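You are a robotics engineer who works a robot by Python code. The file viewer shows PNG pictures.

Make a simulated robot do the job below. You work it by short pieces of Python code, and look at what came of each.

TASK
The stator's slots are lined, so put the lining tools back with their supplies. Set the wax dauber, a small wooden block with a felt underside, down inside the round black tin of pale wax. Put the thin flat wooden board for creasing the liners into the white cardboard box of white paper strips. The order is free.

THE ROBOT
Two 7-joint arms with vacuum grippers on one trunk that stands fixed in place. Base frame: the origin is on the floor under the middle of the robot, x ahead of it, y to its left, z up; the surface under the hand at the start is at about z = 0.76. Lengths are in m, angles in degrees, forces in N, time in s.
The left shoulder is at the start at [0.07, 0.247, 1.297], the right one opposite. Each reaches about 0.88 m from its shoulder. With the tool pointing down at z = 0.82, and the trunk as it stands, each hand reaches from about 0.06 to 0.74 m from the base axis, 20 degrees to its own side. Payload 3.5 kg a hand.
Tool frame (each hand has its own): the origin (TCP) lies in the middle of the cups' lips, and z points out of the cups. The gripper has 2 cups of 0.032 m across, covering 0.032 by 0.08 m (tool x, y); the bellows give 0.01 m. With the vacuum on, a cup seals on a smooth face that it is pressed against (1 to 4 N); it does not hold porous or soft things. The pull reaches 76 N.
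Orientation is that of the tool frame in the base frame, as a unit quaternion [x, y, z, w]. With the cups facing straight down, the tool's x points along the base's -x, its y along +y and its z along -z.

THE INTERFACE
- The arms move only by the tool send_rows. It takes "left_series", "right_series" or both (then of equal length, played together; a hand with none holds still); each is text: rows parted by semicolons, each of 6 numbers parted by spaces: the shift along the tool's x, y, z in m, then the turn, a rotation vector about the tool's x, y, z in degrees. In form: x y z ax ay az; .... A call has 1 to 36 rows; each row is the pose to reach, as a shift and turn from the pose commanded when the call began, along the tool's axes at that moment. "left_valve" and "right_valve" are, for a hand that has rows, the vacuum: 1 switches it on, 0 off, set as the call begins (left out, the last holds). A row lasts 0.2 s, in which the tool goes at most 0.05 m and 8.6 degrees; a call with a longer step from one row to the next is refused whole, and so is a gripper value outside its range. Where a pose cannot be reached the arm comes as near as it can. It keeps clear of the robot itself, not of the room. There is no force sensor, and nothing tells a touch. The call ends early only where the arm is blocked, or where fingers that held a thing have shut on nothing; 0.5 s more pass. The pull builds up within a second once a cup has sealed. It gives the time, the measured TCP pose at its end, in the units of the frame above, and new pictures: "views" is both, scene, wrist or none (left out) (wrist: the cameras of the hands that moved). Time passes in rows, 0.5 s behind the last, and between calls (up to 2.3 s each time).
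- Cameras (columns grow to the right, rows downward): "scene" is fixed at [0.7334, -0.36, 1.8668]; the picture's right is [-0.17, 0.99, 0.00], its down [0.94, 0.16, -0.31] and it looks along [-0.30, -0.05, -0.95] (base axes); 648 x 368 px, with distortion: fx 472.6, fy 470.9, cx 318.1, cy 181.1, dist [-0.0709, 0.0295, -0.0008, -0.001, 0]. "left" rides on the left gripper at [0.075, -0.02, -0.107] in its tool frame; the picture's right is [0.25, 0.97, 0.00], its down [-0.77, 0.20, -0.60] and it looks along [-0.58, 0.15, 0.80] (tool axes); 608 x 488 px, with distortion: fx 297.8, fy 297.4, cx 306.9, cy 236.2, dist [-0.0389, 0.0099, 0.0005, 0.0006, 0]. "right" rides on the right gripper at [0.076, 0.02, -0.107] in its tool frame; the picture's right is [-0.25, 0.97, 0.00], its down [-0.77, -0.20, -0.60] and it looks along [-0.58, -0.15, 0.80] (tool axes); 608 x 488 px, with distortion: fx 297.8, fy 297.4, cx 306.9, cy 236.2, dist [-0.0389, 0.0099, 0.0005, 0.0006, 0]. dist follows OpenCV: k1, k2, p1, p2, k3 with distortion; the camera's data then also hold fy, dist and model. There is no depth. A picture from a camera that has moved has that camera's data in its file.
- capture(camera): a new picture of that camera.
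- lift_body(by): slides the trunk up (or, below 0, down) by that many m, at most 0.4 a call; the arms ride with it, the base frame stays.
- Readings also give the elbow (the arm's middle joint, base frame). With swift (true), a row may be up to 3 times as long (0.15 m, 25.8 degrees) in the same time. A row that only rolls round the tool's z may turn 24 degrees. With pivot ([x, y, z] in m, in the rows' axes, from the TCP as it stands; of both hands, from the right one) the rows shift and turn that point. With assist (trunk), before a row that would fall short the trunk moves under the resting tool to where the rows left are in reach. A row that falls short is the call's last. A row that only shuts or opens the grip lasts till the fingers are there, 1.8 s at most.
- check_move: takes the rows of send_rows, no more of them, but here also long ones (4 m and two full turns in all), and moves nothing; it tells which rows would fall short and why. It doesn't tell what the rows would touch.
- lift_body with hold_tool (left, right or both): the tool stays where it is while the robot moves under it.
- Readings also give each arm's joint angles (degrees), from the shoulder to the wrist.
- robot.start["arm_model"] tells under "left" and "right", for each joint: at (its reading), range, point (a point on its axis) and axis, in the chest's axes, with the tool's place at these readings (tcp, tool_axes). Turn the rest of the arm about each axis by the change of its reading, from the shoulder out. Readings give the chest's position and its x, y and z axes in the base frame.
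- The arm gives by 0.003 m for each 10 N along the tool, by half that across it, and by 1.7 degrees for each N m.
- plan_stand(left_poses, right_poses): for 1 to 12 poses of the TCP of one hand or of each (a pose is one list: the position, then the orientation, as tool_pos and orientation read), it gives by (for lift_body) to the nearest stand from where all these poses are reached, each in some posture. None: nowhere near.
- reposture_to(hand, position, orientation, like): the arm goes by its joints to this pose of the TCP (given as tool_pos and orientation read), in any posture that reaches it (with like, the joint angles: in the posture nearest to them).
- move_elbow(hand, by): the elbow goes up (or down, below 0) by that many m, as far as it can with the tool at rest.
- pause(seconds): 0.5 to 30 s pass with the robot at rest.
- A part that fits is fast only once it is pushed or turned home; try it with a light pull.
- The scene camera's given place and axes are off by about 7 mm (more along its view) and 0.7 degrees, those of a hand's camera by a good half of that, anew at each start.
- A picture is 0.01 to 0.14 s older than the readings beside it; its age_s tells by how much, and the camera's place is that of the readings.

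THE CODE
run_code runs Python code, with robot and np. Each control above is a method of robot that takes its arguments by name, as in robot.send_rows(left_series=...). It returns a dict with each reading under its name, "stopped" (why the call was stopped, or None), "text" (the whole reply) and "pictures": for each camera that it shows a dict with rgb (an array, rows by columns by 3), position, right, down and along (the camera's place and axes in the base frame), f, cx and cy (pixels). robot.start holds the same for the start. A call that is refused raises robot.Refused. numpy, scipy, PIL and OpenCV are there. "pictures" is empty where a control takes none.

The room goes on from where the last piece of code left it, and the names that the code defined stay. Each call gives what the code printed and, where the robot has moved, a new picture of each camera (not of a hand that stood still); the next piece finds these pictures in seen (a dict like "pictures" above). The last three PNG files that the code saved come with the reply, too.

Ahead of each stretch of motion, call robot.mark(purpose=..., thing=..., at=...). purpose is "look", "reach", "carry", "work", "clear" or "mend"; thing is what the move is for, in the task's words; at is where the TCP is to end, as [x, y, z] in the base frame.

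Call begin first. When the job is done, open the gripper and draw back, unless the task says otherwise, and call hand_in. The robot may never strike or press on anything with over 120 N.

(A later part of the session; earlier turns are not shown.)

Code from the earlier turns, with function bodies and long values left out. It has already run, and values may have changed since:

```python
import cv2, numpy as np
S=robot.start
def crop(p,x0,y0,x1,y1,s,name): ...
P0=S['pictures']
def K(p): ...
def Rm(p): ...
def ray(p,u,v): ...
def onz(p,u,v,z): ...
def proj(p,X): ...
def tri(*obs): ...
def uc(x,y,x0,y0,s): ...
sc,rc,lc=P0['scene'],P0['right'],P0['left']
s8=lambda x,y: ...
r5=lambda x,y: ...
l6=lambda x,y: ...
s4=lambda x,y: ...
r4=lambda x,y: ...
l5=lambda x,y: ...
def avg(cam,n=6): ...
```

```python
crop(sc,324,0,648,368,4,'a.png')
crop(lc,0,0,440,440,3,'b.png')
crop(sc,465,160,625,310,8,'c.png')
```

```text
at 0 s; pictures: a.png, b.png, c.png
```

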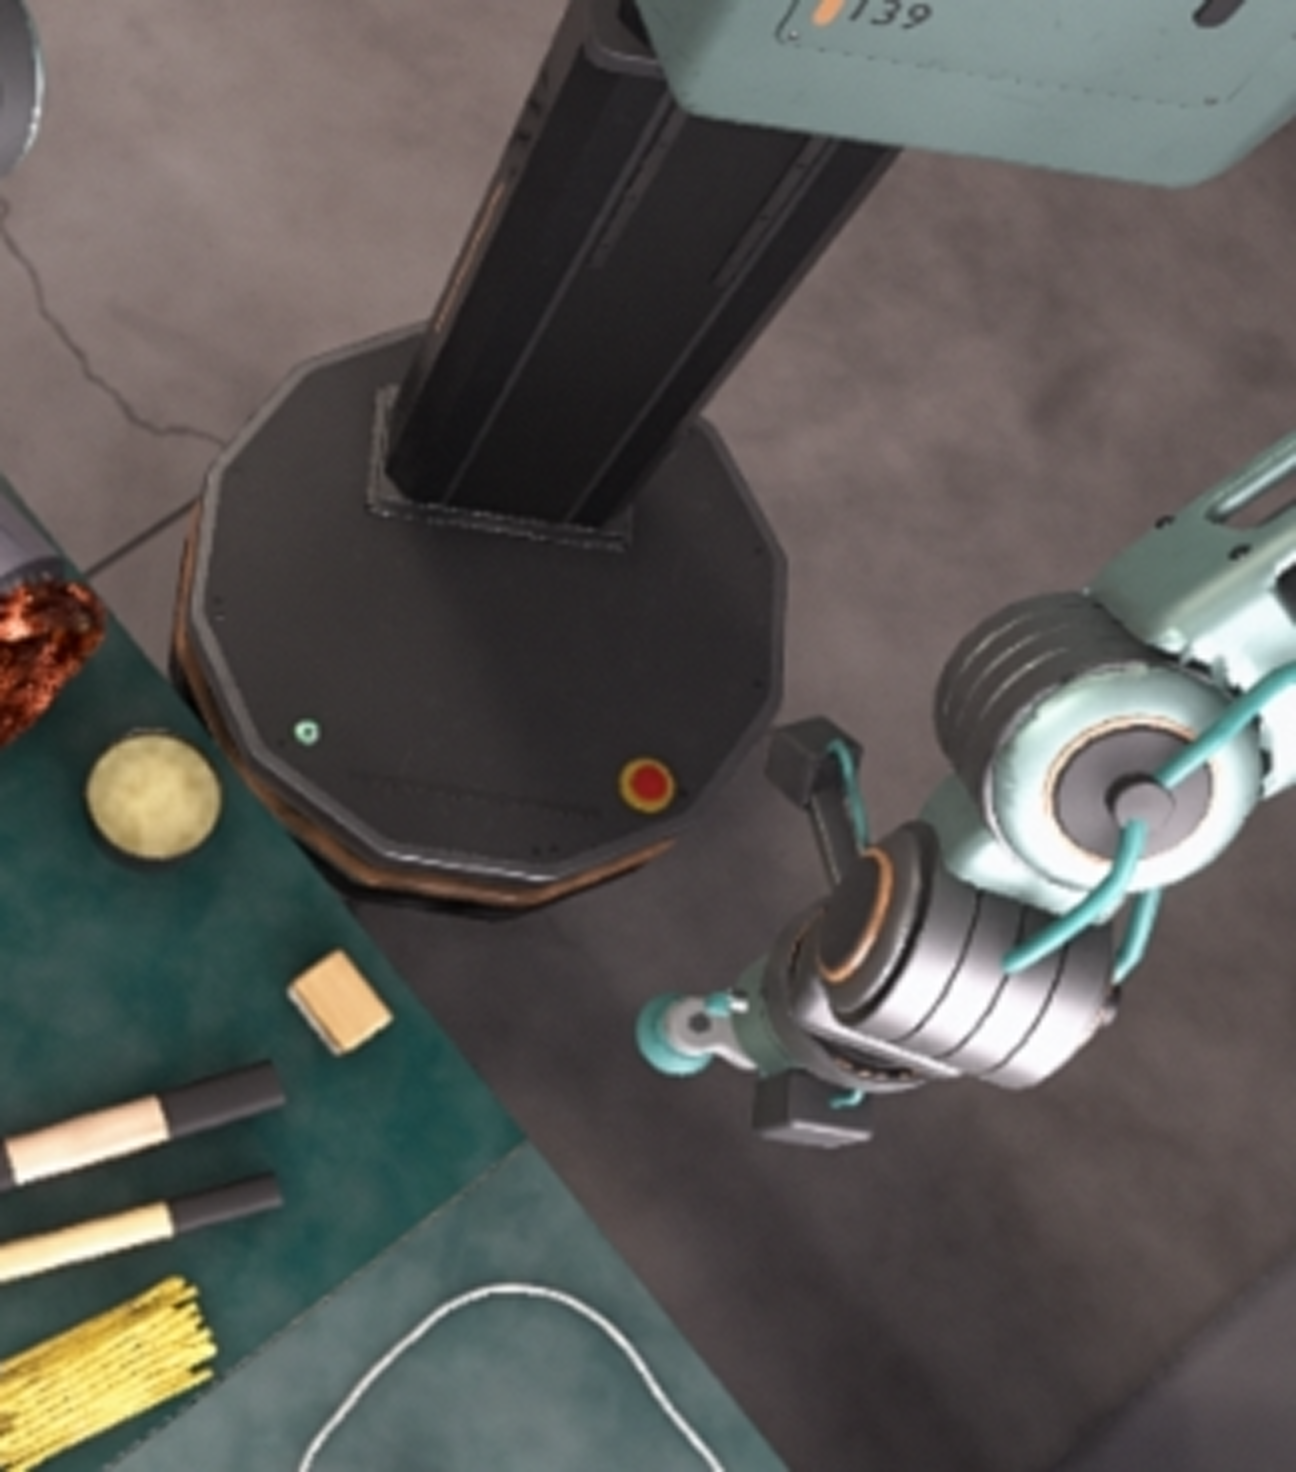

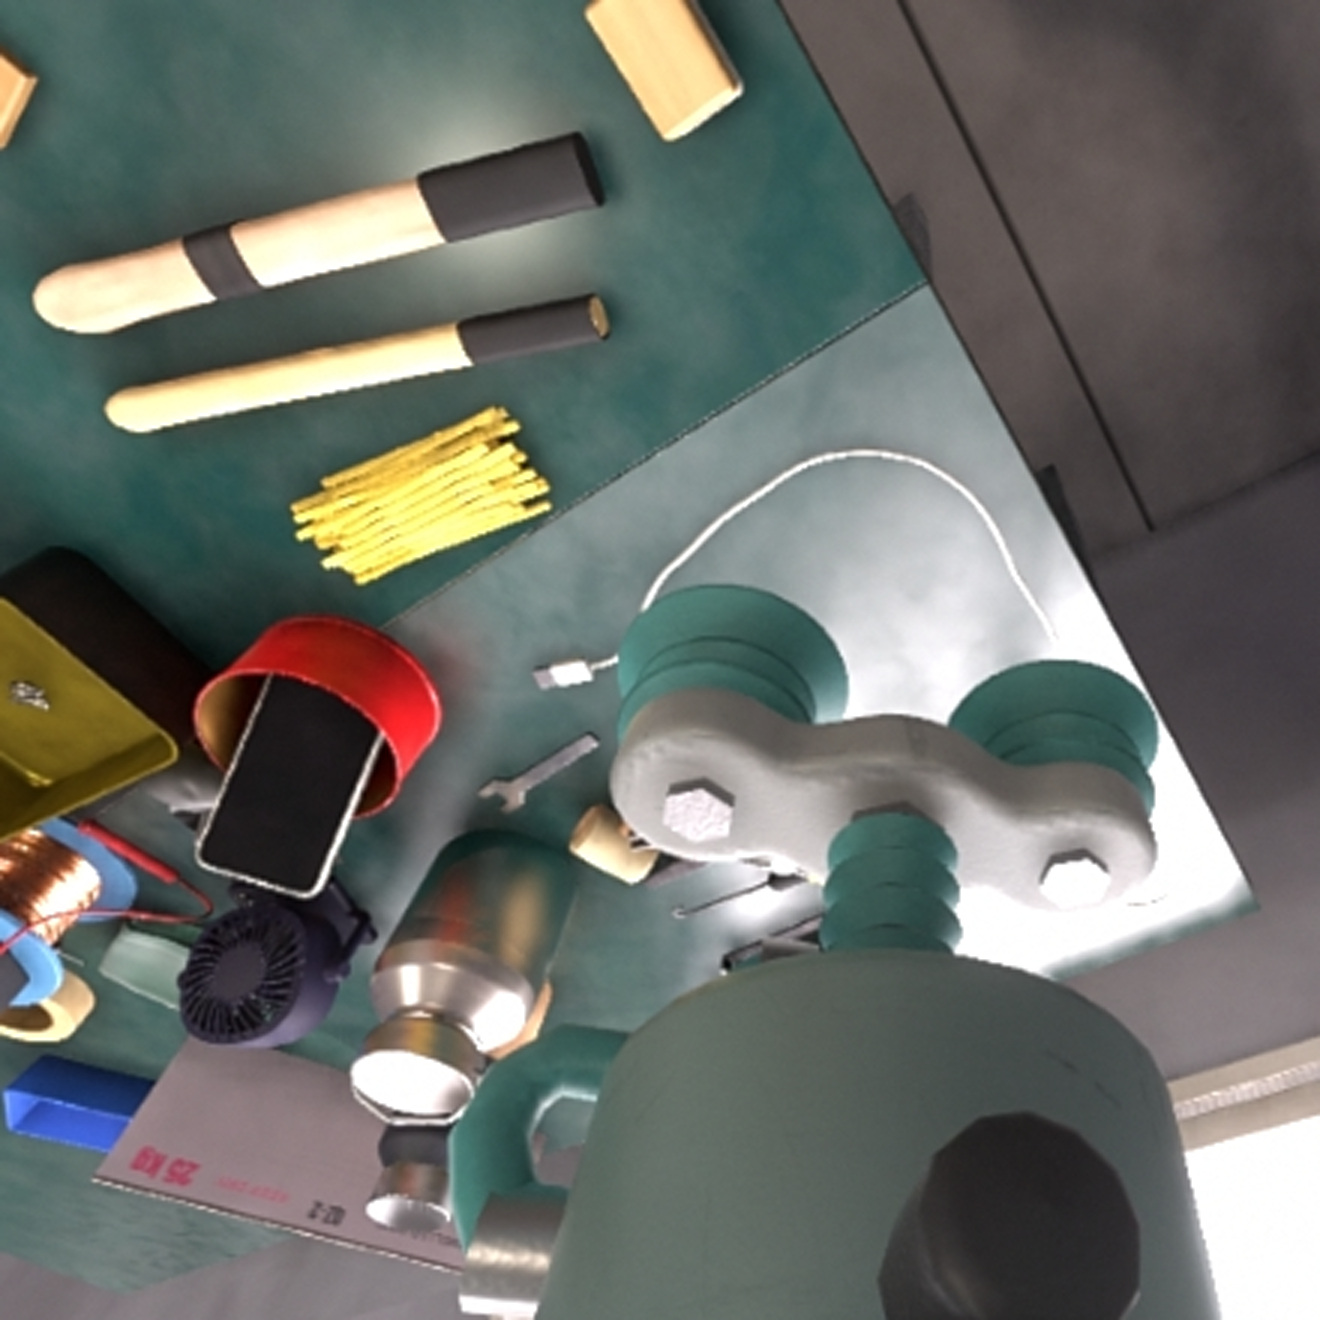

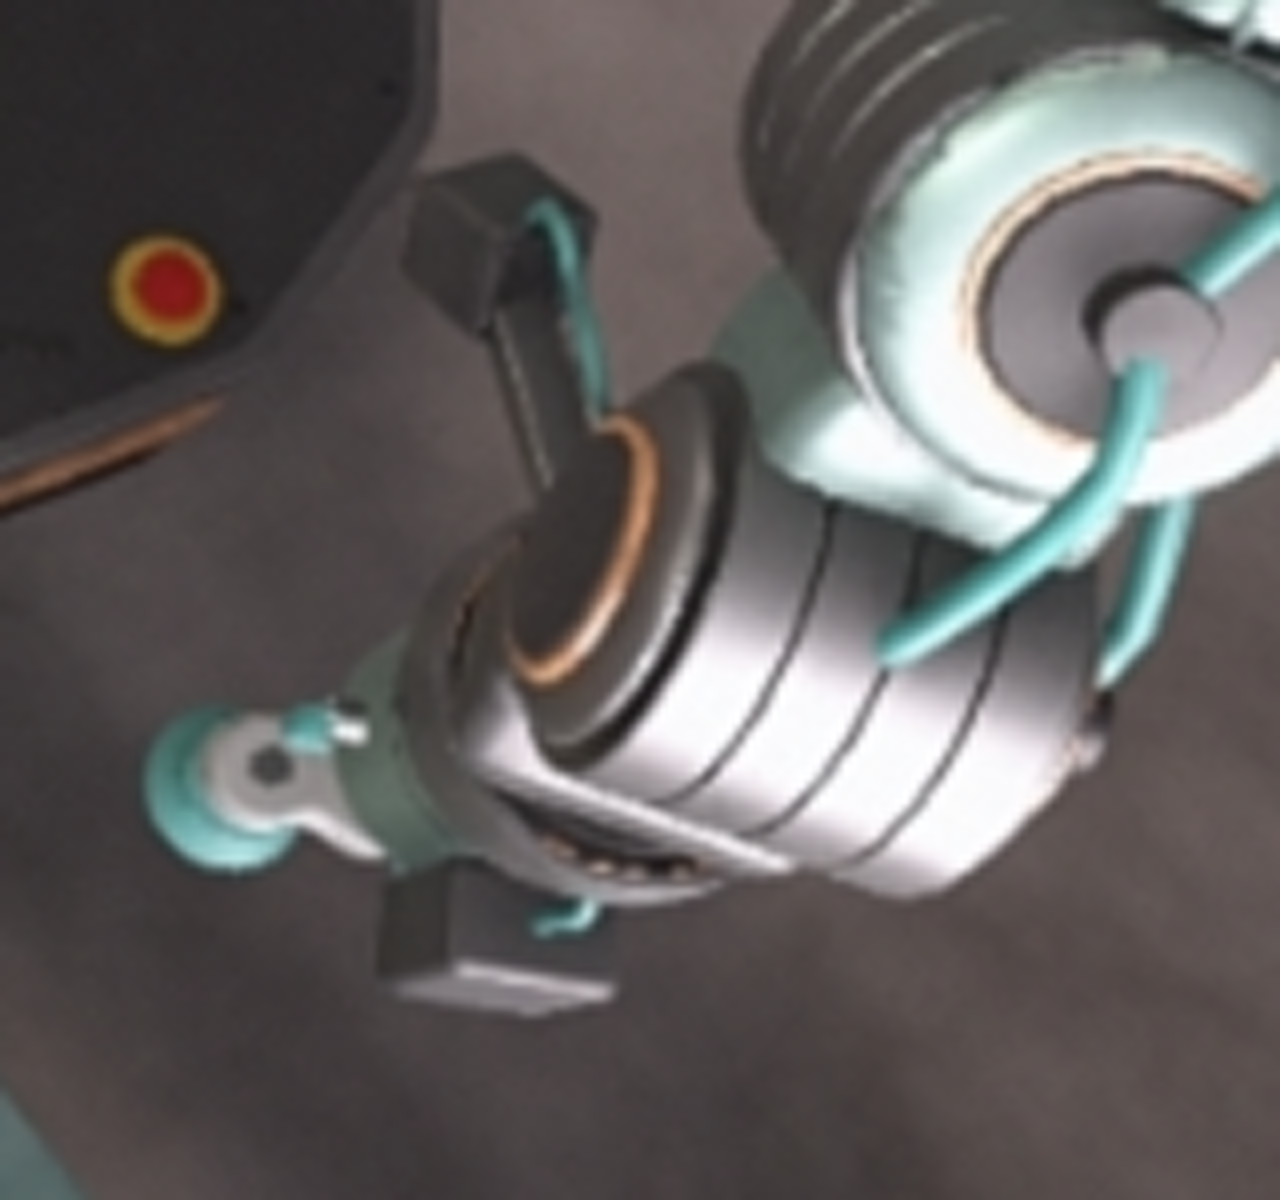

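```python
from scipy.spatial.transform import Rotation as Ro, Slerp
from scipy.optimize import least_squares
MOUNT={}
for h in('left','right'):
    p=P0[h]; Rt=Ro.from_quat(S[h+'_orientation']).as_matrix()
    MOUNT[h]=(Rt.T@Rm(p), np.array([0.075,-0.02,-0.107]) if h=='left' else np.array([0.076,0.02,-0.107]))
    print(h,Rt.T@(p['position']-S[h+'_tool_pos']),MOUNT[h][0].T)
for k in P0: P0[k]['cam']=k
def corr(p,E):
    e=E[p['cam']]; R=Rm(p); q=dict(p); R2=R@Ro.from_rotvec(e[3:]).as_matrix()
    q['position']=p['position']+R@e[:3]; q['right'],q['down'],q['along']=R2.T; return q
def toolcam(h):
    q=dict(P0[h]); q['position']=MOUNT[h][1]; q['right'],q['down'],q['along']=MOUNT[h][0].T; return q
ra=lambda x,y:(rc,*uc(x,y,0,0,4)); rb=lambda x,y:(rc,*uc(x,y,304,0,4)); sa=lambda x,y:(sc,*uc(x,y,0,0,4)); sb=lambda x,y:(sc,*uc(x,y,324,0,4)); l3=lambda x,y:(lc,*uc(x,y,0,0,3))
# name: (obs, height above table or None)
PTS={
'A':([s8(590,540),r5(790,397)],'d'),
'B':([s8(696,672),r5(893,490),l6(560,178)],'d'),
'C':([s8(605,738),r5(797,590),l6(430,275)],'d'),
'D':([s8(500,607),r5(690,500),l6(272,25)],'d'),
'mat':([s8(962,915),r5(1112,573),l6(955,562)],0),
'mat2':([sa(402,717),ra(236,724)],0),
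'b1':([s4(630,543),r4(645,207)],'b'),'b2':([s4(580,588),r4(617,287)],'b'),'b4':([s4(780,698),l5(48,128)],'b'),
'box1':([s4(270,420),r4(106,354)],'x'),'box2':([s4(80,617),r4(127,630)],'x'),
'speck':([s4(587,513),r4(566,184)],0.001),
'pl1':([s4(731,490),r4(741,78)],None),'pl2':([sa(991,689),ra(885,320)],None),
'st1':([sa(910,743),ra(831,455)],0.001),'st2':([sa(997,732),ra(933,372)],0.001),
'rod':([sa(560,665),ra(323,573)],0.002),
'k1':([sb(160,1096),rb(558,614),l5(695,296)],None),'k2':([sb(168,1138),rb(590,662),l5(744,403)],None),
'k3':([sb(168,1203),rb(585,727),l5(760,540)],None),'k4':([sb(173,1233),rb(609,762),l5(788,607)],None),
'tip1':([sa(1116,1213),l5(54,497)],None),'tip2':([sa(1133,1304),l5(175,684)],None),
'y1':([sb(213,1372),rb(664,866),l5(918,843)],None),'y2':([sb(180,1279),rb(617,793),l5(836,682)],None),
'ph1':([rb(394,1341),l3(198,862)],None),'ph2':([rb(508,1339),l3(315,894)],None),
'usb':([rb(640,1036),l3(536,679)],None),'wr':([rb(701,1077),l3(595,740)],None),'sd':([rb(797,1226),l3(678,912)],None),
}
CUPS=[('right',-1,[uc(x,y,120,100,4) for x,y in [(378,480),(400,425),(450,392),(510,381),(570,391),(620,422),(648,452)]]),
('right',1,[uc(x,y,120,100,4) for x,y in [(803,380),(840,325),(900,282),(975,269),(1050,290),(1100,345),(1112,400)]]),
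('left',-1,[uc(x,y,0,0,3) for x,y in [(619,660),(640,615),(680,591),(725,585),(780,598),(825,632),(848,685)]]),
('left',1,[uc(x,y,0,0,3) for x,y in [(950,720),(985,678),(1050,659),(1110,670),(1150,705),(1159,740)]])]
for h,sg,px in CUPS:
    X=np.array([onz(toolcam(h),u,v,0) for u,v in px])[:,:2]
    r=least_squares(lambda c:np.linalg.norm(X-c[:2],axis=1)-c[2],[0,sg*.024,.016]);print(h,sg,r.x,r.fun)
print(proj(sc,np.array(S['left_tool_pos'])+[0,-.024,0]),uc(228,787,465,160,8))
print(proj(sc,np.array(S['right_tool_pos'])+[0,.024,0]),uc(789,152,100,90,4))
KNOWN=[(sc,np.array(S['left_tool_pos'])+[0,-.024,0],uc(228,787,465,160,8)),(sc,np.array(S['right_tool_pos'])+[0,.024,0],uc(789,152,100,90,4))]
def BA(verbose=True,cupw=0.0004):
    names=list(PTS); X0=np.array([tri(*PTS[n][0])[0] for n in names])
    grp=sorted({v[1] for v in PTS.values() if isinstance(v[1],str)})
    def un(x): return dict(scene=x[:6],left=x[6:12],right=x[12:18]),x[18],dict(zip(grp,x[19:19+len(grp)])),x[19+len(grp):].reshape(-1,3)
    def f(x,det=False):
        E,zt,G,X=un(x); r=[]; D={}
        r+=list(E['scene']/[.005,.005,.009,.008,.008,.008])
        for h in('left','right'): r+=list(E[h]/[.003,.003,.004,.005,.005,.005])
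        r.append((zt-.76)/.006); C={}
        def cc(p):
            if id(p) not in C: C[id(p)]=corr(p,E)
            return C[id(p)]
        for n,Xi in zip(names,X):
            obs,hh=PTS[n]; D[n]=[]
            for p,u,v in obs:
                d=proj(cc(p),Xi)[0]-[u,v]; r+=list(d/p.get('sig',0.5)); D[n].append(round(float(np.linalg.norm(d)),2))
            if isinstance(hh,str): r.append((Xi[2]-G[hh])/.0005)
            elif hh is not None: r.append((Xi[2]-zt-hh)/.001)
        for h,sg,px in CUPS:
            q=corr(toolcam(h),E)
            r+=[(np.linalg.norm(onz(q,u,v,0)[:2]-[0,sg*.024])-.016)/cupw for u,v in px]
        for p,Xk,uv in KNOWN: r+=list((proj(cc(p),Xk)[0]-uv)/0.9)
        return D if det else np.array(r)
    x0=np.r_[np.zeros(18),.76,[.78]*len(grp),X0.ravel()]
    s=least_squares(f,x0,loss='soft_l1',f_scale=2,x_scale=0.01,max_nfev=40)
    E,zt,G,X=un(s.x)
    if verbose:
        print('cost',s.cost,E,'table',zt,G); D=f(s.x,True)
        for n,Xi in zip(names,X): print(n,Xi,D[n])
    return E,zt,G,dict(zip(names,X))
E,zt,G,XX=BA()
```

```text
left [ 0.0743 -0.0219 -0.1089] [[ 0.2553  0.9668  0.0007]
 [-0.7708  0.2039 -0.6035]
 [-0.5838  0.1536  0.7973]]
right [ 0.076   0.0207 -0.1053] [[-0.2515  0.9679 -0.0014]
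 [-0.771  -0.2011 -0.6042]
 [-0.585  -0.1508  0.7969]]
right -1 [ 0.009  -0.0229  0.0158] [ 0.      0.     -0.0001 -0.      0.0002 -0.0001 -0.    ]
right 1 [0.0087 0.0247 0.0163] [ 0.0001 -0.0002  0.0001  0.0001 -0.     -0.0001  0.0001]
left -1 [-0.006  -0.0273  0.0168] [ 0. -0. -0.  0.  0. -0.  0.]
left 1 [-0.0055  0.0217  0.0167] [-0.0002  0.0003  0.     -0.0002 -0.0001  0.0001]
[[492.8142 255.1556]] (493.0625, 257.9375)
[[297.9858 125.5271]] (296.875, 127.625)
cost 44.18861593862395 {'scene': array([-0.0018, -0.0044,  0.0063, -0.0001,  0.0033,  0.0057]), 'left': array([ 0.0027, -0.0035,  0.001 ,  0.001 ,  0.01  ,  0.0045]), 'right': array([ 0.0016,  0.0064,  0.0045, -0.0063, -0.0023,  0.0034])} table 0.7610977988404809 {'b': np.float64(0.767128289732221), 'd': np.float64(0.7895043485031635), 'x': np.float64(0.8366804702891261)}
A [ 0.4858 -0.1896  0.7896] [0.28, 0.19]
B [ 0.5192 -0.1567  0.7897] [0.34, 0.17, 0.32]
C [ 0.5419 -0.1798  0.7896] [0.01, 0.37, 0.21]
D [ 0.5086 -0.2128  0.7891] [0.39, 0.56, 0.43]
mat [ 0.5729 -0.0646  0.7612] [1.08, 0.79, 0.9]
mat2 [ 0.4583 -0.9537  0.7611] [0.07, 0.05]
b1 [ 0.5111 -0.5433  0.7672] [0.32, 0.23]
b2 [ 0.5423 -0.5664  0.7672] [0.31, 0.22]
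b4 [ 0.5858 -0.4386  0.767 ] [0.39, 0.23]
box1 [ 0.4876 -0.7494  0.8367] [0.39, 0.28]
box2 [ 0.6161 -0.8235  0.8366] [0.36, 0.32]
speck [ 0.4954 -0.573   0.7621] [0.07, 0.05]
pl1 [ 0.4699 -0.4906  0.7721] [0.4, 0.24]
pl2 [ 0.3846 -0.5922  0.7739] [0.07, 0.04]
st1 [ 0.424  -0.6362  0.7623] [0.35, 0.18]
st2 [ 0.4071 -0.5857  0.762 ] [0.19, 0.1]
rod [ 0.4096 -0.8635  0.763 ] [0.24, 0.15]
k1 [ 0.5831 -0.2834  0.772 ] [1.71, 1.36, 0.86]
k2 [ 0.6057 -0.2717  0.7745] [0.18, 0.6, 0.36]
k3 [ 0.6416 -0.2703  0.7694] [1.62, 1.26, 0.82]
k4 [ 0.6576 -0.2619  0.7741] [0.12, 0.38, 0.23]
tip1 [ 0.6772 -0.4602  0.7716] [0.81, 0.33]
tip2 [ 0.7255 -0.4412  0.7719] [0.32, 0.17]
y1 [ 0.729  -0.2287  0.7631] [0.18, 0.8, 0.46]
y2 [ 0.6816 -0.2533  0.7632] [0.2, 0.23, 0.2]
ph1 [ 0.9546 -0.3963  0.853 ] [0.0, 0.0]
ph2 [ 0.9675 -0.3341  0.853 ] [0.62, 0.45]
usb [ 0.8448 -0.2345  0.7639] [0.36, 0.29]
wr [ 0.8865 -0.1984  0.7624] [0.1, 0.08]
sd [ 1.0326 -0.1307  0.7685] [0.1, 0.08]
at 0 s; pictures: none, as the robot has not moved
```

```python
def C(o): return (corr(o[0],E),o[1],o[2])
def circ(X):
    X=np.array(X)[:,:2]; r=least_squares(lambda c:np.linalg.norm(X-c[:2],axis=1)-c[2],[*X.mean(0),.04]); return r.x,np.abs(r.fun).max().round(4)
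rimR=[(400,24),(460,47),(505,105),(519,165),(505,240),(455,325),(370,382),(320,388),(260,365),(215,305),(203,235),(228,145),(290,65)]
rimS=[(215,98),(85,225),(120,315),(222,360),(320,318),(357,230)]
waxR=[(470,75),(497,160),(490,225),(450,300),(390,355),(330,375)]
for z in(.77,.775,.78,.785,.79,.795):
    print(z,'rimR',circ([onz(*C(r5(*q)),z) for q in rimR]),'rimS',circ([onz(*C(s8(*q)),z) for q in rimS]))
for q in [(270,420),(80,617),(436,941),(463,941),(635,738),(612,718)]: print('box',onz(*C(s4(*q)),.8367))
for q in [(305,480),(152,640),(340,815),(495,635),(535,733),(447,812)]: print('paper',onz(*C(s4(*q)),.77))
print('box foot',onz(*C(ra(660,670)),.761))
print('paper corner',tri(C(s4(152,640)),C(ra(690,937))))
# wire
wS=np.array([(1030,535),(985,570),(930,620),(860,680),(800,735),(750,768),(695,793),(670,800)])
wR=[(800,165),(765,280),(748,430),(740,600),(735,690),(724,780),(708,860),(682,930)]
tt=np.linspace(0,len(wS)-1,200); wi=np.c_[np.interp(tt,range(len(wS)),wS[:,0]),np.interp(tt,range(len(wS)),wS[:,1])]
for q in wR:
    b=min((tri(C(ra(*q)),C(sa(*w))) for w in wi),key=lambda t:t[1][0]); print('wire',b)
def quat(yaw): return (Ro.from_euler('z',yaw,degrees=True)*Ro.from_quat([0,1,0,0])).as_quat()
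def pose(p,yaw): return [float(a) for a in [*p,*quat(yaw)]]
for yaw in (0,30,-30,60):
    y=Ro.from_quat(quat(yaw)).apply([0,.024,0])
    print(yaw,robot.plan_stand(left_poses=[pose(np.array(p)+y,yaw) for p in ([.514,-.185,.787],[.41,-.305,.805],[.41,-.305,.85])])['text'])
for p in ([.595,-.715],[.58,-.70],[.575,-.685],[.59,-.66]):
    print(p,robot.plan_stand(right_poses=[pose([.564,-.5025,.765],-35.5),pose(p+[.775],-30),pose(p+[.87],-30)])['text'])
```

```text
0.77 rimR (array([ 0.416 , -0.2991,  0.0419]), np.float64(0.0006)) rimS (array([ 0.4036, -0.3074,  0.0409]), np.float64(0.0004))
0.775 rimR (array([ 0.4153, -0.3008,  0.0414]), np.float64(0.0006)) rimS (array([ 0.4051, -0.3076,  0.0407]), np.float64(0.0004))
0.78 rimR (array([ 0.4145, -0.3024,  0.041 ]), np.float64(0.0006)) rimS (array([ 0.4066, -0.3079,  0.0405]), np.float64(0.0004))
0.785 rimR (array([ 0.4137, -0.304 ,  0.0405]), np.float64(0.0006)) rimS (array([ 0.4081, -0.3081,  0.0404]), np.float64(0.0004))
0.79 rimR (array([ 0.4129, -0.3056,  0.0401]), np.float64(0.0006)) rimS (array([ 0.4095, -0.3084,  0.0402]), np.float64(0.0004))
0.795 rimR (array([ 0.4121, -0.3073,  0.0397]), np.float64(0.0006)) rimS (array([ 0.411 , -0.3086,  0.04  ]), np.float64(0.0004))
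box [ 0.4877 -0.7485  0.8367]
box [ 0.6158 -0.8243  0.8367]
box [ 0.7506 -0.5898  0.8367]
box [ 0.7482 -0.5759  0.8367]
box [ 0.6291 -0.5078  0.8367]
box [ 0.6206 -0.5222  0.8367]
paper [ 0.5051 -0.743   0.77  ]
paper [ 0.6144 -0.8082  0.77  ]
paper [ 0.6936 -0.6743  0.77  ]
paper [ 0.5776 -0.6096  0.77  ]
paper [ 0.6294 -0.5744  0.77  ]
paper [ 0.6816 -0.6144  0.77  ]
box foot [ 0.4873 -0.7498  0.761 ]
paper corner (array([ 0.6151, -0.8062,  0.7723]), [0.001, 0.001])
wire (array([ 0.3349, -0.5605,  0.9054]), [0.0017, 0.0017])
wire (array([ 0.3554, -0.5766,  0.911 ]), [0.0, 0.0])
wire (array([ 0.3858, -0.5958,  0.9162]), [0.0, 0.0])
wire (array([ 0.4197, -0.6062,  0.9442]), [0.0, 0.0])
wire (array([ 0.4376, -0.6124,  0.958 ]), [0.0, 0.0])
wire (array([ 0.4598, -0.6269,  0.9609]), [0.0001, 0.0001])
wire (array([ 0.4852, -0.6488,  0.9545]), [0.0001, 0.0001])
wire (array([ 0.5051, -0.6686,  0.956 ]), [0.0001, 0.0001])
0 by: None
30 by: None
-30 by: None
60 by: None
[0.595, -0.715] by: None
[0.58, -0.7] by: None
[0.575, -0.685] by: None
[0.59, -0.66] by: None
at 0 s; pictures: scene
```

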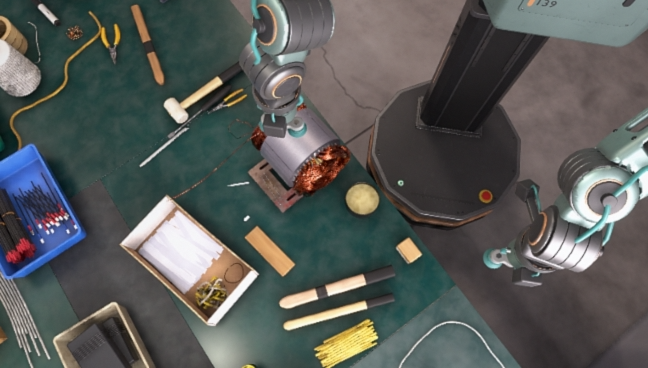

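```python
def ps(h,*P): return robot.plan_stand(**{h+'_poses':list(P)})['text']
print('L dauber',ps('left',pose([.514,-.161,.787],0)))
print('L tin',ps('left',pose([.412,-.283,.81],0)))
print('R dauber',ps('right',pose([.514,-.209,.787],0)))
print('R tin',ps('right',pose([.412,-.283,.81],0)))
print('R board',ps('right',pose([.564,-.5025,.765],-35.5)))
for p in ([.56,-.68],[.57,-.66],[.58,-.64],[.59,-.62],[.6,-.6],[.61,-.59],[.62,-.58],[.59,-.59],[.58,-.56]):
    print(p,np.hypot(p[0]-.07,p[1]+.247).round(3),ps('right',pose(p+[.778],-30)),ps('right',pose(p+[.86],-30)))
AM=S['arm_model']
def fk(h,q,cz=1.297,allp=False):
    m=AM[h]; R=np.eye(3); t=np.zeros(3); pts=[]
    for i in range(7):
        p=np.array(m['point'][i]); a=np.array(m['axis'][i]); pts.append(R@p+t+[0,0,cz])
        Ri=Ro.from_rotvec(a/np.linalg.norm(a)*np.radians(q[i]-m['at'][i])).as_matrix()
        t=t+R@(p-Ri@p); R=R@Ri
    o=R@np.array(m['tcp'])+t+[0,0,cz],R@np.array(m['tool_axes']).T
    return (*o,np.array(pts)) if allp else o
def ik(h,p,Rt,cz,q0=None,mg=2):
    m=AM[h]; rg=np.array(m['range']); q0=np.clip(m['at'] if q0 is None else q0,rg[:,0]+mg+.1,rg[:,1]-mg-.1)
    def f(q):
        a,R=fk(h,q,cz); return np.r_[(a-p)*1000,Ro.from_matrix(R@Rt.T).as_rotvec()*300,(q-q0)*.003]
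    s=least_squares(f,q0,bounds=(rg[:,0]+mg,rg[:,1]-mg)); return s.x.round(1),np.linalg.norm(s.fun[:6]).round(1)
for cz in (1.297,1.2,1.15,1.1,1.05,1.0):
    for p in ([.595,-.715],[.59,-.66],[.6,-.62]):
        print(cz,p,ik('right',np.array(p+[.778]),Ro.from_quat(quat(-30)).as_matrix(),cz))
```

```text
L dauber by: None
L tin by: None
R dauber by: 0.0
R tin by: 0.0
R board by: -0.3
[0.56, -0.68] 0.654 by: -0.3 by: -0.2
[0.57, -0.66] 0.649 by: -0.3 by: -0.2
[0.58, -0.64] 0.644 by: -0.3 by: -0.2
[0.59, -0.62] 0.64 by: -0.3 by: -0.2
[0.6, -0.6] 0.637 by: -0.3 by: -0.2
[0.61, -0.59] 0.64 by: -0.3 by: -0.2
[0.62, -0.58] 0.643 by: -0.3 by: -0.2
[0.59, -0.59] 0.623 by: -0.3 by: -0.2
[0.58, -0.56] 0.598 by: -0.3 by: -0.2
1.297 [0.595, -0.715] (array([ 62.9,  38.5,  17.6,  10.3,  -0. , -52.3, -11.7]), np.float64(72.7))
1.297 [0.59, -0.66] (array([ 62.9,  35.3,  16.5,  10.3,  -0. , -54.1,  -8.5]), np.float64(41.7))
1.297 [0.6, -0.62] (array([ 63.4,  32.2,  15. ,  10.3,  -0. , -54.8,  -5.2]), np.float64(29.2))
1.2 [0.595, -0.715] (array([ 72. ,  40.3,  11.9,  10.3,  -0. , -62.2, -11.7]), np.float64(40.6))
1.2 [0.59, -0.66] (array([ 71.9,  37.1,  11.2,  10.3,  -0. , -64.5,  -8.5]), np.float64(8.7))
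1.2 [0.6, -0.62] (array([ 78.9,  34.5,  12.8,  21.7,  12.3, -58.5, -16.5]), np.float64(0.0))
1.15 [0.595, -0.715] (array([ 77. ,  41. ,   8.6,  10.3,  -0. , -67.2, -11.7]), np.float64(28.3))
1.15 [0.59, -0.66] (array([ 83.8,  38. ,   9.2,  21.5,  11.9, -63.1, -19.2]), np.float64(0.0))
1.15 [0.6, -0.62] (array([ 91.1,  36.3,  12.3,  34.3,  22.7, -54.5, -24.9]), np.float64(0.0))
1.1 [0.595, -0.715] (array([ 82.3,  41.5,   5.1,  10.3,  -0. , -72. , -11.7]), np.float64(18.9))
1.1 [0.59, -0.66] (array([ 95.2,  38.7,   6.7,  31.6,  20.8, -60.9, -26.5]), np.float64(0.0))
1.1 [0.6, -0.62] (array([100. ,  37. ,  10. ,  40.8,  28. , -54.2, -28.5]), np.float64(0.0))
1.05 [0.595, -0.715] (array([ 87.7,  41.7,   1.6,  10.3,  -0. , -76.7, -11.7]), np.float64(12.5))
1.05 [0.59, -0.66] (array([103.5,  38.4,   3.3,  36.4,  25.4, -62. , -29.7]), np.float64(0.0))
1.05 [0.6, -0.62] (array([107.5,  36.7,   7. ,  44.5,  31.8, -56. , -30.8]), np.float64(0.0))
1.0 [0.595, -0.715] (array([ 93.1,  41.7,  -2.1,  10.3,  -0. , -81.1, -11.7]), np.float64(9.1))
1.0 [0.59, -0.66] (array([110.1,  37.4,  -0.7,  38.6,  27.8, -65. , -31.4]), np.float64(0.0))
1.0 [0.6, -0.62] (array([113.7,  35.5,   3.4,  46.1,  34.2, -59.3, -32.3]), np.float64(0.0))
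at 0 s; pictures: scene
```

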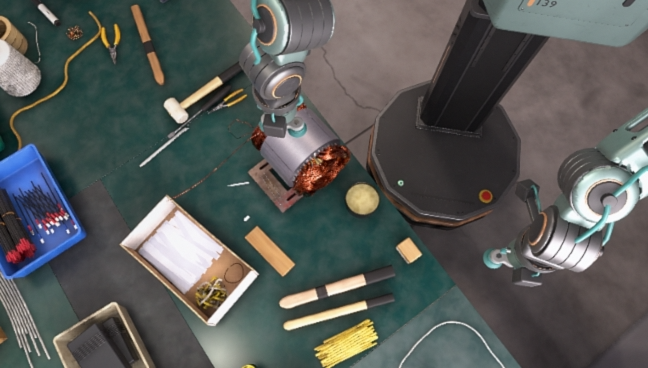

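```python
nearC=[s4(*q) for q in [(765,385),(775,345),(810,285),(860,238),(915,205),(950,197)]]+[rb(*q) for q in [(235,0),(165,170),(110,285),(45,395)]]
farC=[ra(*q) for q in [(915,0),(893,130),(886,220)]]+[s4(642,240),s4(660,200)]
sil=[s4(655,268),s4(750,375),s4(840,85),s4(935,180),ra(905,268),ra(1200,400)]
def f(x):
    c=x[:3];a=np.array([np.cos(x[3]),np.sin(x[3]),0]);r=[]
    for L,off in((nearC,0),(farC,x[5])):
        for ob in L:
            o,d=ray(*C(ob)); cc=c-a*off
            th=np.linspace(-.6,np.pi+.6,1500); P=cc+x[4]*(np.outer(np.cos(th),np.cross(a,[0,0,1]))+np.outer(np.sin(th),[0,0,1]))
            r.append(np.linalg.norm(np.cross(P-o,d),axis=1).min())
    for ob in sil:
        o,d=ray(*C(ob)); n=np.cross(a,d);n/=np.linalg.norm(n); r.append(abs((c-o)@n)-x[4])
    return np.array(r)
s=least_squares(f,[.41,-.44,.87,.87,.085,.09],x_scale=[.01,.01,.01,.1,.01,.01],diff_step=1e-3);print(s.x,s.fun)
ST=s.x
crop(sc,235,70,335,170,10,'a.png')
for z in (.86,.9,.94):
    print(z,[onz(*C(s4(*q)),z) for q in [(1000,265),(940,335),(860,410)]],[onz(*C(rb(*q)),z) for q in [(400,40),(330,190),(260,340),(150,460)]])
```

```text
[ 0.3688 -0.4282  0.8684  0.8975  0.0744  0.0988] [ 0.      0.0024  0.0023  0.0022  0.0003  0.0003  0.001   0.001   0.0007
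  0.0006  0.0005  0.0004  0.0001  0.0011  0.0002  0.0001  0.002  -0.0004
 -0.0002 -0.0011 -0.0016]
0.86 [array([ 0.3361, -0.3533,  0.86  ]), array([ 0.3833, -0.3805,  0.86  ]), array([ 0.434 , -0.4175,  0.86  ])] [array([ 0.3639, -0.3558,  0.86  ]), array([ 0.3933, -0.3771,  0.86  ]), array([ 0.4265, -0.4012,  0.86  ]), array([ 0.452 , -0.4391,  0.86  ])]
0.9 [array([ 0.3517, -0.3536,  0.9   ]), array([ 0.397 , -0.3798,  0.9   ]), array([ 0.4457, -0.4153,  0.9   ])] [array([ 0.3615, -0.366 ,  0.9   ]), array([ 0.3878, -0.3851,  0.9   ]), array([ 0.4175, -0.4066,  0.9   ]), array([ 0.4404, -0.4405,  0.9   ])]
0.94 [array([ 0.3674, -0.354 ,  0.94  ]), array([ 0.4108, -0.3791,  0.94  ]), array([ 0.4574, -0.4131,  0.94  ])] [array([ 0.3591, -0.3762,  0.94  ]), array([ 0.3823, -0.393 ,  0.94  ]), array([ 0.4086, -0.4121,  0.94  ]), array([ 0.4288, -0.442 ,  0.94  ])]
at 0 s; pictures: a.png
```

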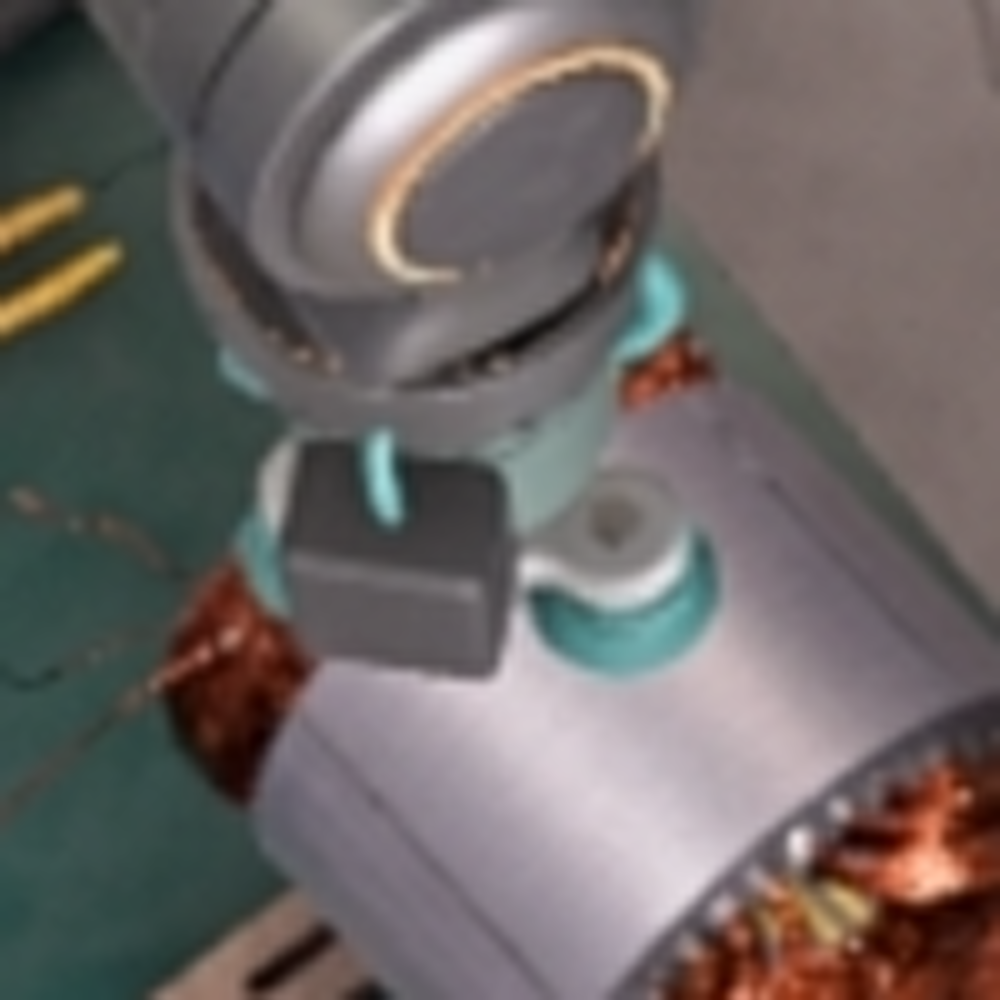

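```python
scc=corr(sc,E)
def shifted(h):
    q=dict(scc); q['position']=scc['position']-np.array(S[h+'_tool_pos']); return q
for a,b in [((288,563),(452,965)),((483,587),(615,990)),((308,660),(382,985)),((495,680),(535,1015))]:
    print(tri((shifted('right'),*uc(*a,235,70,10)),(shifted('left'),*uc(*b,465,160,8))))
for cz,p,yaw in [(1.297,[.5,-.2,.87],0),(1.297,[.5,-.2,.787],0),(1.297,[.412,-.283,.81],0),(1.2,[.5,-.2,.787],0),(1.2,[.412,-.283,.81],0),(1.2,[.564,-.5025,.765],-35),(1.15,[.564,-.5025,.765],-35),(1.1,[.564,-.5025,.765],-35),(1.15,[.58,-.67,.778],-30),(1.1,[.58,-.67,.778],-30),(1.1,[.572,-.69,.778],-30),(1.05,[.572,-.69,.778],-30)]:
    q,e=ik('right',np.array(p),Ro.from_quat(quat(yaw)).as_matrix(),cz)
    print(cz,p,q,e,fk('right',q,cz,True)[2][3:6].round(3).tolist())
print(fk('left',S['left_joint angles'],1.297,True)[2])
```

```text
(array([ 0.0454, -0.0147,  0.0908]), [0.0006, 0.0006])
(array([0.0454, 0.0144, 0.0922]), [0.0008, 0.0008])
(array([ 0.0461, -0.0147,  0.0582]), [0.0001, 0.0001])
(array([0.0466, 0.0141, 0.06  ]), [0.001, 0.001])
1.297 [0.5, -0.2, 0.87] [102.7  15.5  30.5  98.3  33.3  -5.3 -11.2] 0.0 [[0.416, -0.327, 1.348], [0.493, -0.199, 1.137], [0.5, -0.2, 1.06]]
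1.297 [0.5, -0.2, 0.787] [ 90.7  13.   29.7  87.1  29.9  -3.2 -14.5] 0.0 [[0.422, -0.312, 1.275], [0.496, -0.199, 1.055], [0.5, -0.2, 0.977]]
1.297 [0.412, -0.283, 0.81] [ 96.7  27.5  23.7 107.8  27.1   9.9 -19.6] 0.0 [[0.394, -0.4, 1.307], [0.425, -0.287, 1.077], [0.412, -0.283, 1.0]]
1.2 [0.5, -0.2, 0.787] [104.7  15.8  30.7  99.8  33.8  -6.  -10.7] 0.0 [[0.413, -0.328, 1.263], [0.492, -0.198, 1.054], [0.5, -0.2, 0.977]]
1.2 [0.412, -0.283, 0.81] [112.6  30.2  23.  119.7  32.8   5.5 -15.7] 0.0 [[0.371, -0.416, 1.295], [0.419, -0.285, 1.077], [0.412, -0.283, 1.0]]
1.2 [0.564, -0.5025, 0.765] [ 96.7  38.3  23.1  65.1  30.9 -27.1 -16. ] 0.0 [[0.359, -0.458, 1.205], [0.542, -0.475, 1.024], [0.564, -0.503, 0.955]]
1.15 [0.564, -0.5025, 0.765] [105.1  39.7  21.1  70.9  34.6 -27.7 -16.7] 0.0 [[0.35, -0.466, 1.196], [0.542, -0.474, 1.023], [0.564, -0.502, 0.955]]
1.1 [0.564, -0.5025, 0.765] [113.   40.4  19.3  75.   38.5 -29.4 -17.5] 0.0 [[0.338, -0.47, 1.182], [0.541, -0.472, 1.023], [0.564, -0.503, 0.955]]
1.15 [0.58, -0.67, 0.778] [ 84.7  39.3   9.5  23.2  13.2 -62.  -21.5] 0.0 [[0.346, -0.469, 1.094], [0.537, -0.616, 1.005], [0.58, -0.67, 0.968]]
1.1 [0.58, -0.67, 0.778] [ 95.9  40.    6.6  32.7  21.4 -60.2 -28.1] 0.0 [[0.348, -0.473, 1.098], [0.544, -0.613, 1.006], [0.58, -0.67, 0.968]]
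1.1 [0.572, -0.69, 0.778] [ 93.   41.2   5.5  27.7  17.  -63.6 -26.3] 0.0 [[0.342, -0.479, 1.084], [0.534, -0.632, 1.002], [0.572, -0.69, 0.968]]
1.05 [0.572, -0.69, 0.778] [102.1  41.    1.6  33.3  22.2 -64.3 -30.3] 0.0 [[0.341, -0.48, 1.077], [0.537, -0.629, 1.002], [0.572, -0.69, 0.968]]
[[ 0.0698  0.1745  1.297 ]
 [ 0.0698  0.247   1.297 ]
 [ 0.1535  0.2107  1.3533]
 [ 0.3573  0.1084  1.4604]
 [ 0.5098 -0.0616  1.3405]
 [ 0.5669 -0.0732  1.2891]
 [ 0.5668 -0.0731  1.2341]]
at 0 s; pictures: none, as the robot has not moved
```

```python
from scipy.interpolate import PchipInterpolator
CMD={'right':[np.array([.4085,-.4733,1.1372]),0.0],'left':[np.array([.567,-.073,1.099]),0.0]}
def RY(yaw): return Ro.from_quat(quat(yaw))
def rows(h,PY):
    p0,y0=CMD[h]; R0=RY(y0)
    return '; '.join(' '.join('%.5f'%a for a in [*R0.inv().apply(np.array(w[:3])-p0),*(R0.inv()*RY(w[3])).as_rotvec(degrees=True)]) for w in PY)
def path(h,W,vmax=.045,n=None):
    W=np.array([[*CMD[h][0],CMD[h][1]]]+[list(w) for w in W],float)
    d=np.r_[0,np.cumsum(np.linalg.norm(np.diff(W[:,:3],axis=0),axis=1))]
    f=PchipInterpolator(d/d[-1],W)
    for k in ([n] if n else range(2,37)):
        t=np.arange(k+1)/k; P=f(.25*t+.75*(3*t**2-2*t**3))
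        if np.linalg.norm(np.diff(P[:,:3],axis=0),axis=1).max()<=vmax and np.abs(np.diff(P[:,3])).max()<8: break
    return P[1:]
def go(PY,valve=None,views=None,left=None):
    kw=dict(right_series=rows('right',PY))
    if valve is not None: kw['right_valve']=valve
    if views: kw['views']=views
    if left is not None: kw['left_series']=rows('left',left)
    r=robot.send_rows(**kw); CMD['right']=[np.array(PY[-1][:3]),PY[-1][3]]
    if left is not None: CMD['left']=[np.array(left[-1][:3]),left[-1][3]]
    print(r['text']); print('stopped',r['stopped'],'cmd',CMD['right']); return r
PR=path('right',[[.528,-.165,1.03,-35]]); PL=path('left',[[.567,.07,1.099,0]],n=len(PR))
print(len(PR),robot.check_move(right_series=rows('right',PR),left_series=rows('left',PL))['text'])
print(robot.check_move(right_series=rows('right',[[.573,-.49,.9,-35],[.573,-.49,.765,-35]]))['text'])
print(robot.check_move(right_series=rows('right',[[.528,-.3,1.05,-35],[.426,-.287,1.05,-35],[.426,-.287,.99,-35],[.55,-.33,1.05,-35],[.573,-.49,.945,-35],[.573,-.49,1.05,-35],[.593,-.653,1.05,-35],[.593,-.653,.955,-35]]))['text'])
for q in [(405,260),(420,178),(520,153),(598,215),(475,335)]: print([onz(shifted('left'),*uc(*q,465,160,8),z) for z in (.1,.135)])
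```

```text
11 every row is in reach
every row is in reach
every row is in reach
[array([-0.0817, -0.0323,  0.1   ]), array([-0.0689, -0.0459,  0.135 ])]
[array([-0.0983, -0.03  ,  0.1   ]), array([-0.0846, -0.0437,  0.135 ])]
[array([-0.1064, -0.0112,  0.1   ]), array([-0.0923, -0.0259,  0.135 ])]
[array([-0.0965,  0.0039,  0.1   ]), array([-0.0829, -0.0116,  0.135 ])]
[array([-0.0692, -0.0187,  0.1   ]), array([-0.057, -0.033,  0.135])]
at 0 s; pictures: scene
```

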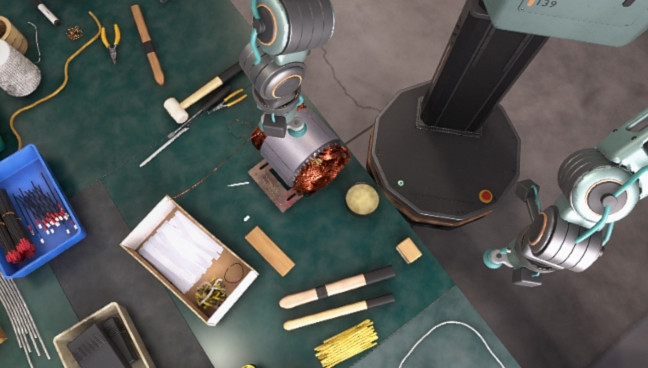

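```python
PR=path('right',[[.528,-.165,1.035,-35]]); PL=path('left',[[.567,.07,1.099,0]],n=len(PR))
robot.mark(purpose='reach',thing='wax dauber',at=[.528,-.165,.787])
r1=go(PR,left=PL,views='both')
if r1['stopped'] is None:
    r2=robot.lift_body(by=-0.18); print(r2['text'])
```

```text
t: 2.9
left_tool_pos: [0.5672, 0.0687, 1.0989]
left_orientation: [0.001, 1.0, 0.0, 0.0]
left_joint angles: [129.5, -3.5, 31.4, 89.8, 28.6, -39.7, 4.5]
left_elbow: [0.362, 0.2082, 1.5015]
right_tool_pos: [0.5284, -0.1644, 1.0353]
right_orientation: [0.3, 0.954, -0.001, -0.001]
right_joint angles: [121.5, 15.1, 38.7, 102.4, 43.6, -21.8, 27.1]
right_elbow: [0.3804, -0.3216, 1.4598]
left joints allow a turn about the tool's z of: [120.0, -190.0]
right joints allow a turn about the tool's z of: [150.0, -220.0]
trunk travel left (down, up): [-0.793, 0.047]
chest position: [-0.0, -0.0002, 1.2967]
chest axes: [[1.0, 0.0, -0.0001], [0.0, 1.0, 0.0004], [0.0001, -0.0004, 1.0]]
stopped None cmd [array([ 0.528, -0.165,  1.035]), np.float64(-35.0)]
t: 5.6
left_tool_pos: [0.5687, 0.0693, 0.9196]
left_orientation: [0.001, 1.0, 0.0, 0.0]
left_joint angles: [129.3, -3.4, 31.7, 89.6, 29.1, -39.6, 4.2]
left_elbow: [0.3646, 0.2085, 1.3245]
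right_tool_pos: [0.5298, -0.1652, 0.8561]
right_orientation: [0.3, 0.954, -0.001, -0.001]
right_joint angles: [121.1, 15.6, 39.6, 102.2, 44.7, -21.6, 26.7]
right_elbow: [0.3782, -0.3236, 1.2756]
trunk travel left (down, up): [-0.613, 0.227]
chest position: [-0.0014, 0.0005, 1.1162]
chest axes: [[1.0, 0.0, 0.0001], [0.0, 1.0, 0.0], [-0.0001, 0.0, 1.0]]
at 6 s; pictures: scene, right, left
```

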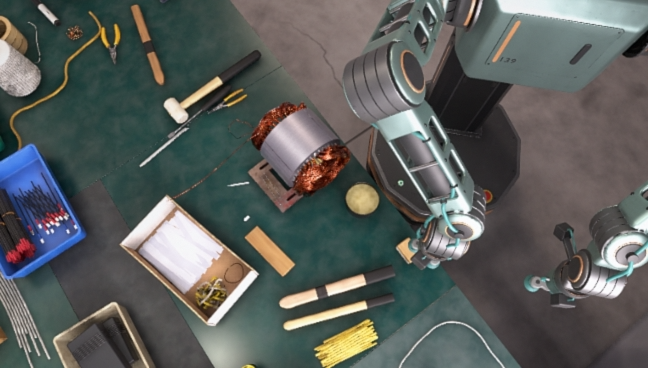

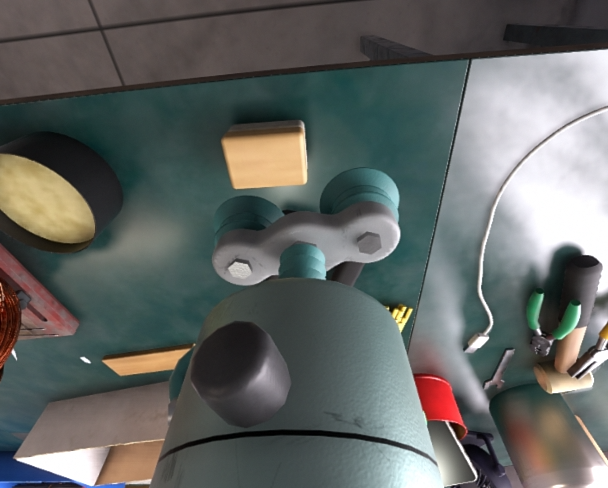

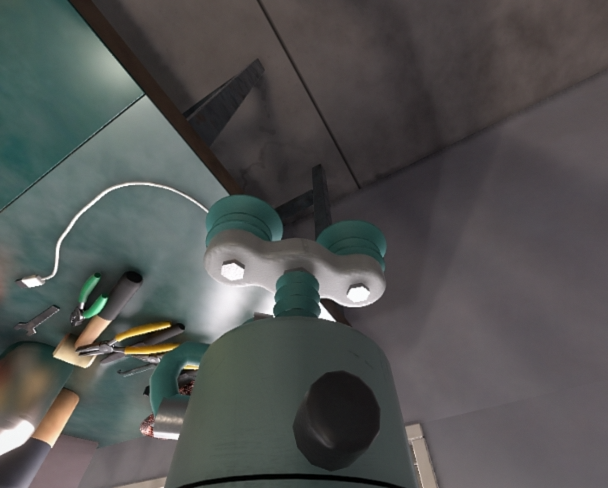

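```python
CMD['right'][0][2]-=.18; CMD['left'][0][2]-=.18
p1=r1['pictures']['right']; p1['cam']='right'; p2=seen['right']; p2['cam']='right'
print(p1['position'],p2['position'])
crop(p2,200,100,340,220,8,'a.png'); crop(p2,0,110,140,270,7,'b.png'); crop(p1,0,0,460,320,3,'c.png')
for n in 'ABCD': print(n,(proj(corr(p2,E),XX[n])[0]-[200,100]+.5)*8-.5,(proj(corr(p1,E),XX[n])[0]+.5)*3-.5)
```

```text
[ 0.4784 -0.1054  1.1403] [ 0.4785 -0.1047  0.9616]
A [177.5363 334.9936] [783.6425 249.9796]
B [809.6773 286.2705] [914.06   238.6367]
C [845.23   683.8376] [921.1573 332.7676]
D [274.1857 721.392 ] [797.6961 342.9591]
at 6 s; pictures: a.png, b.png, c.png
```

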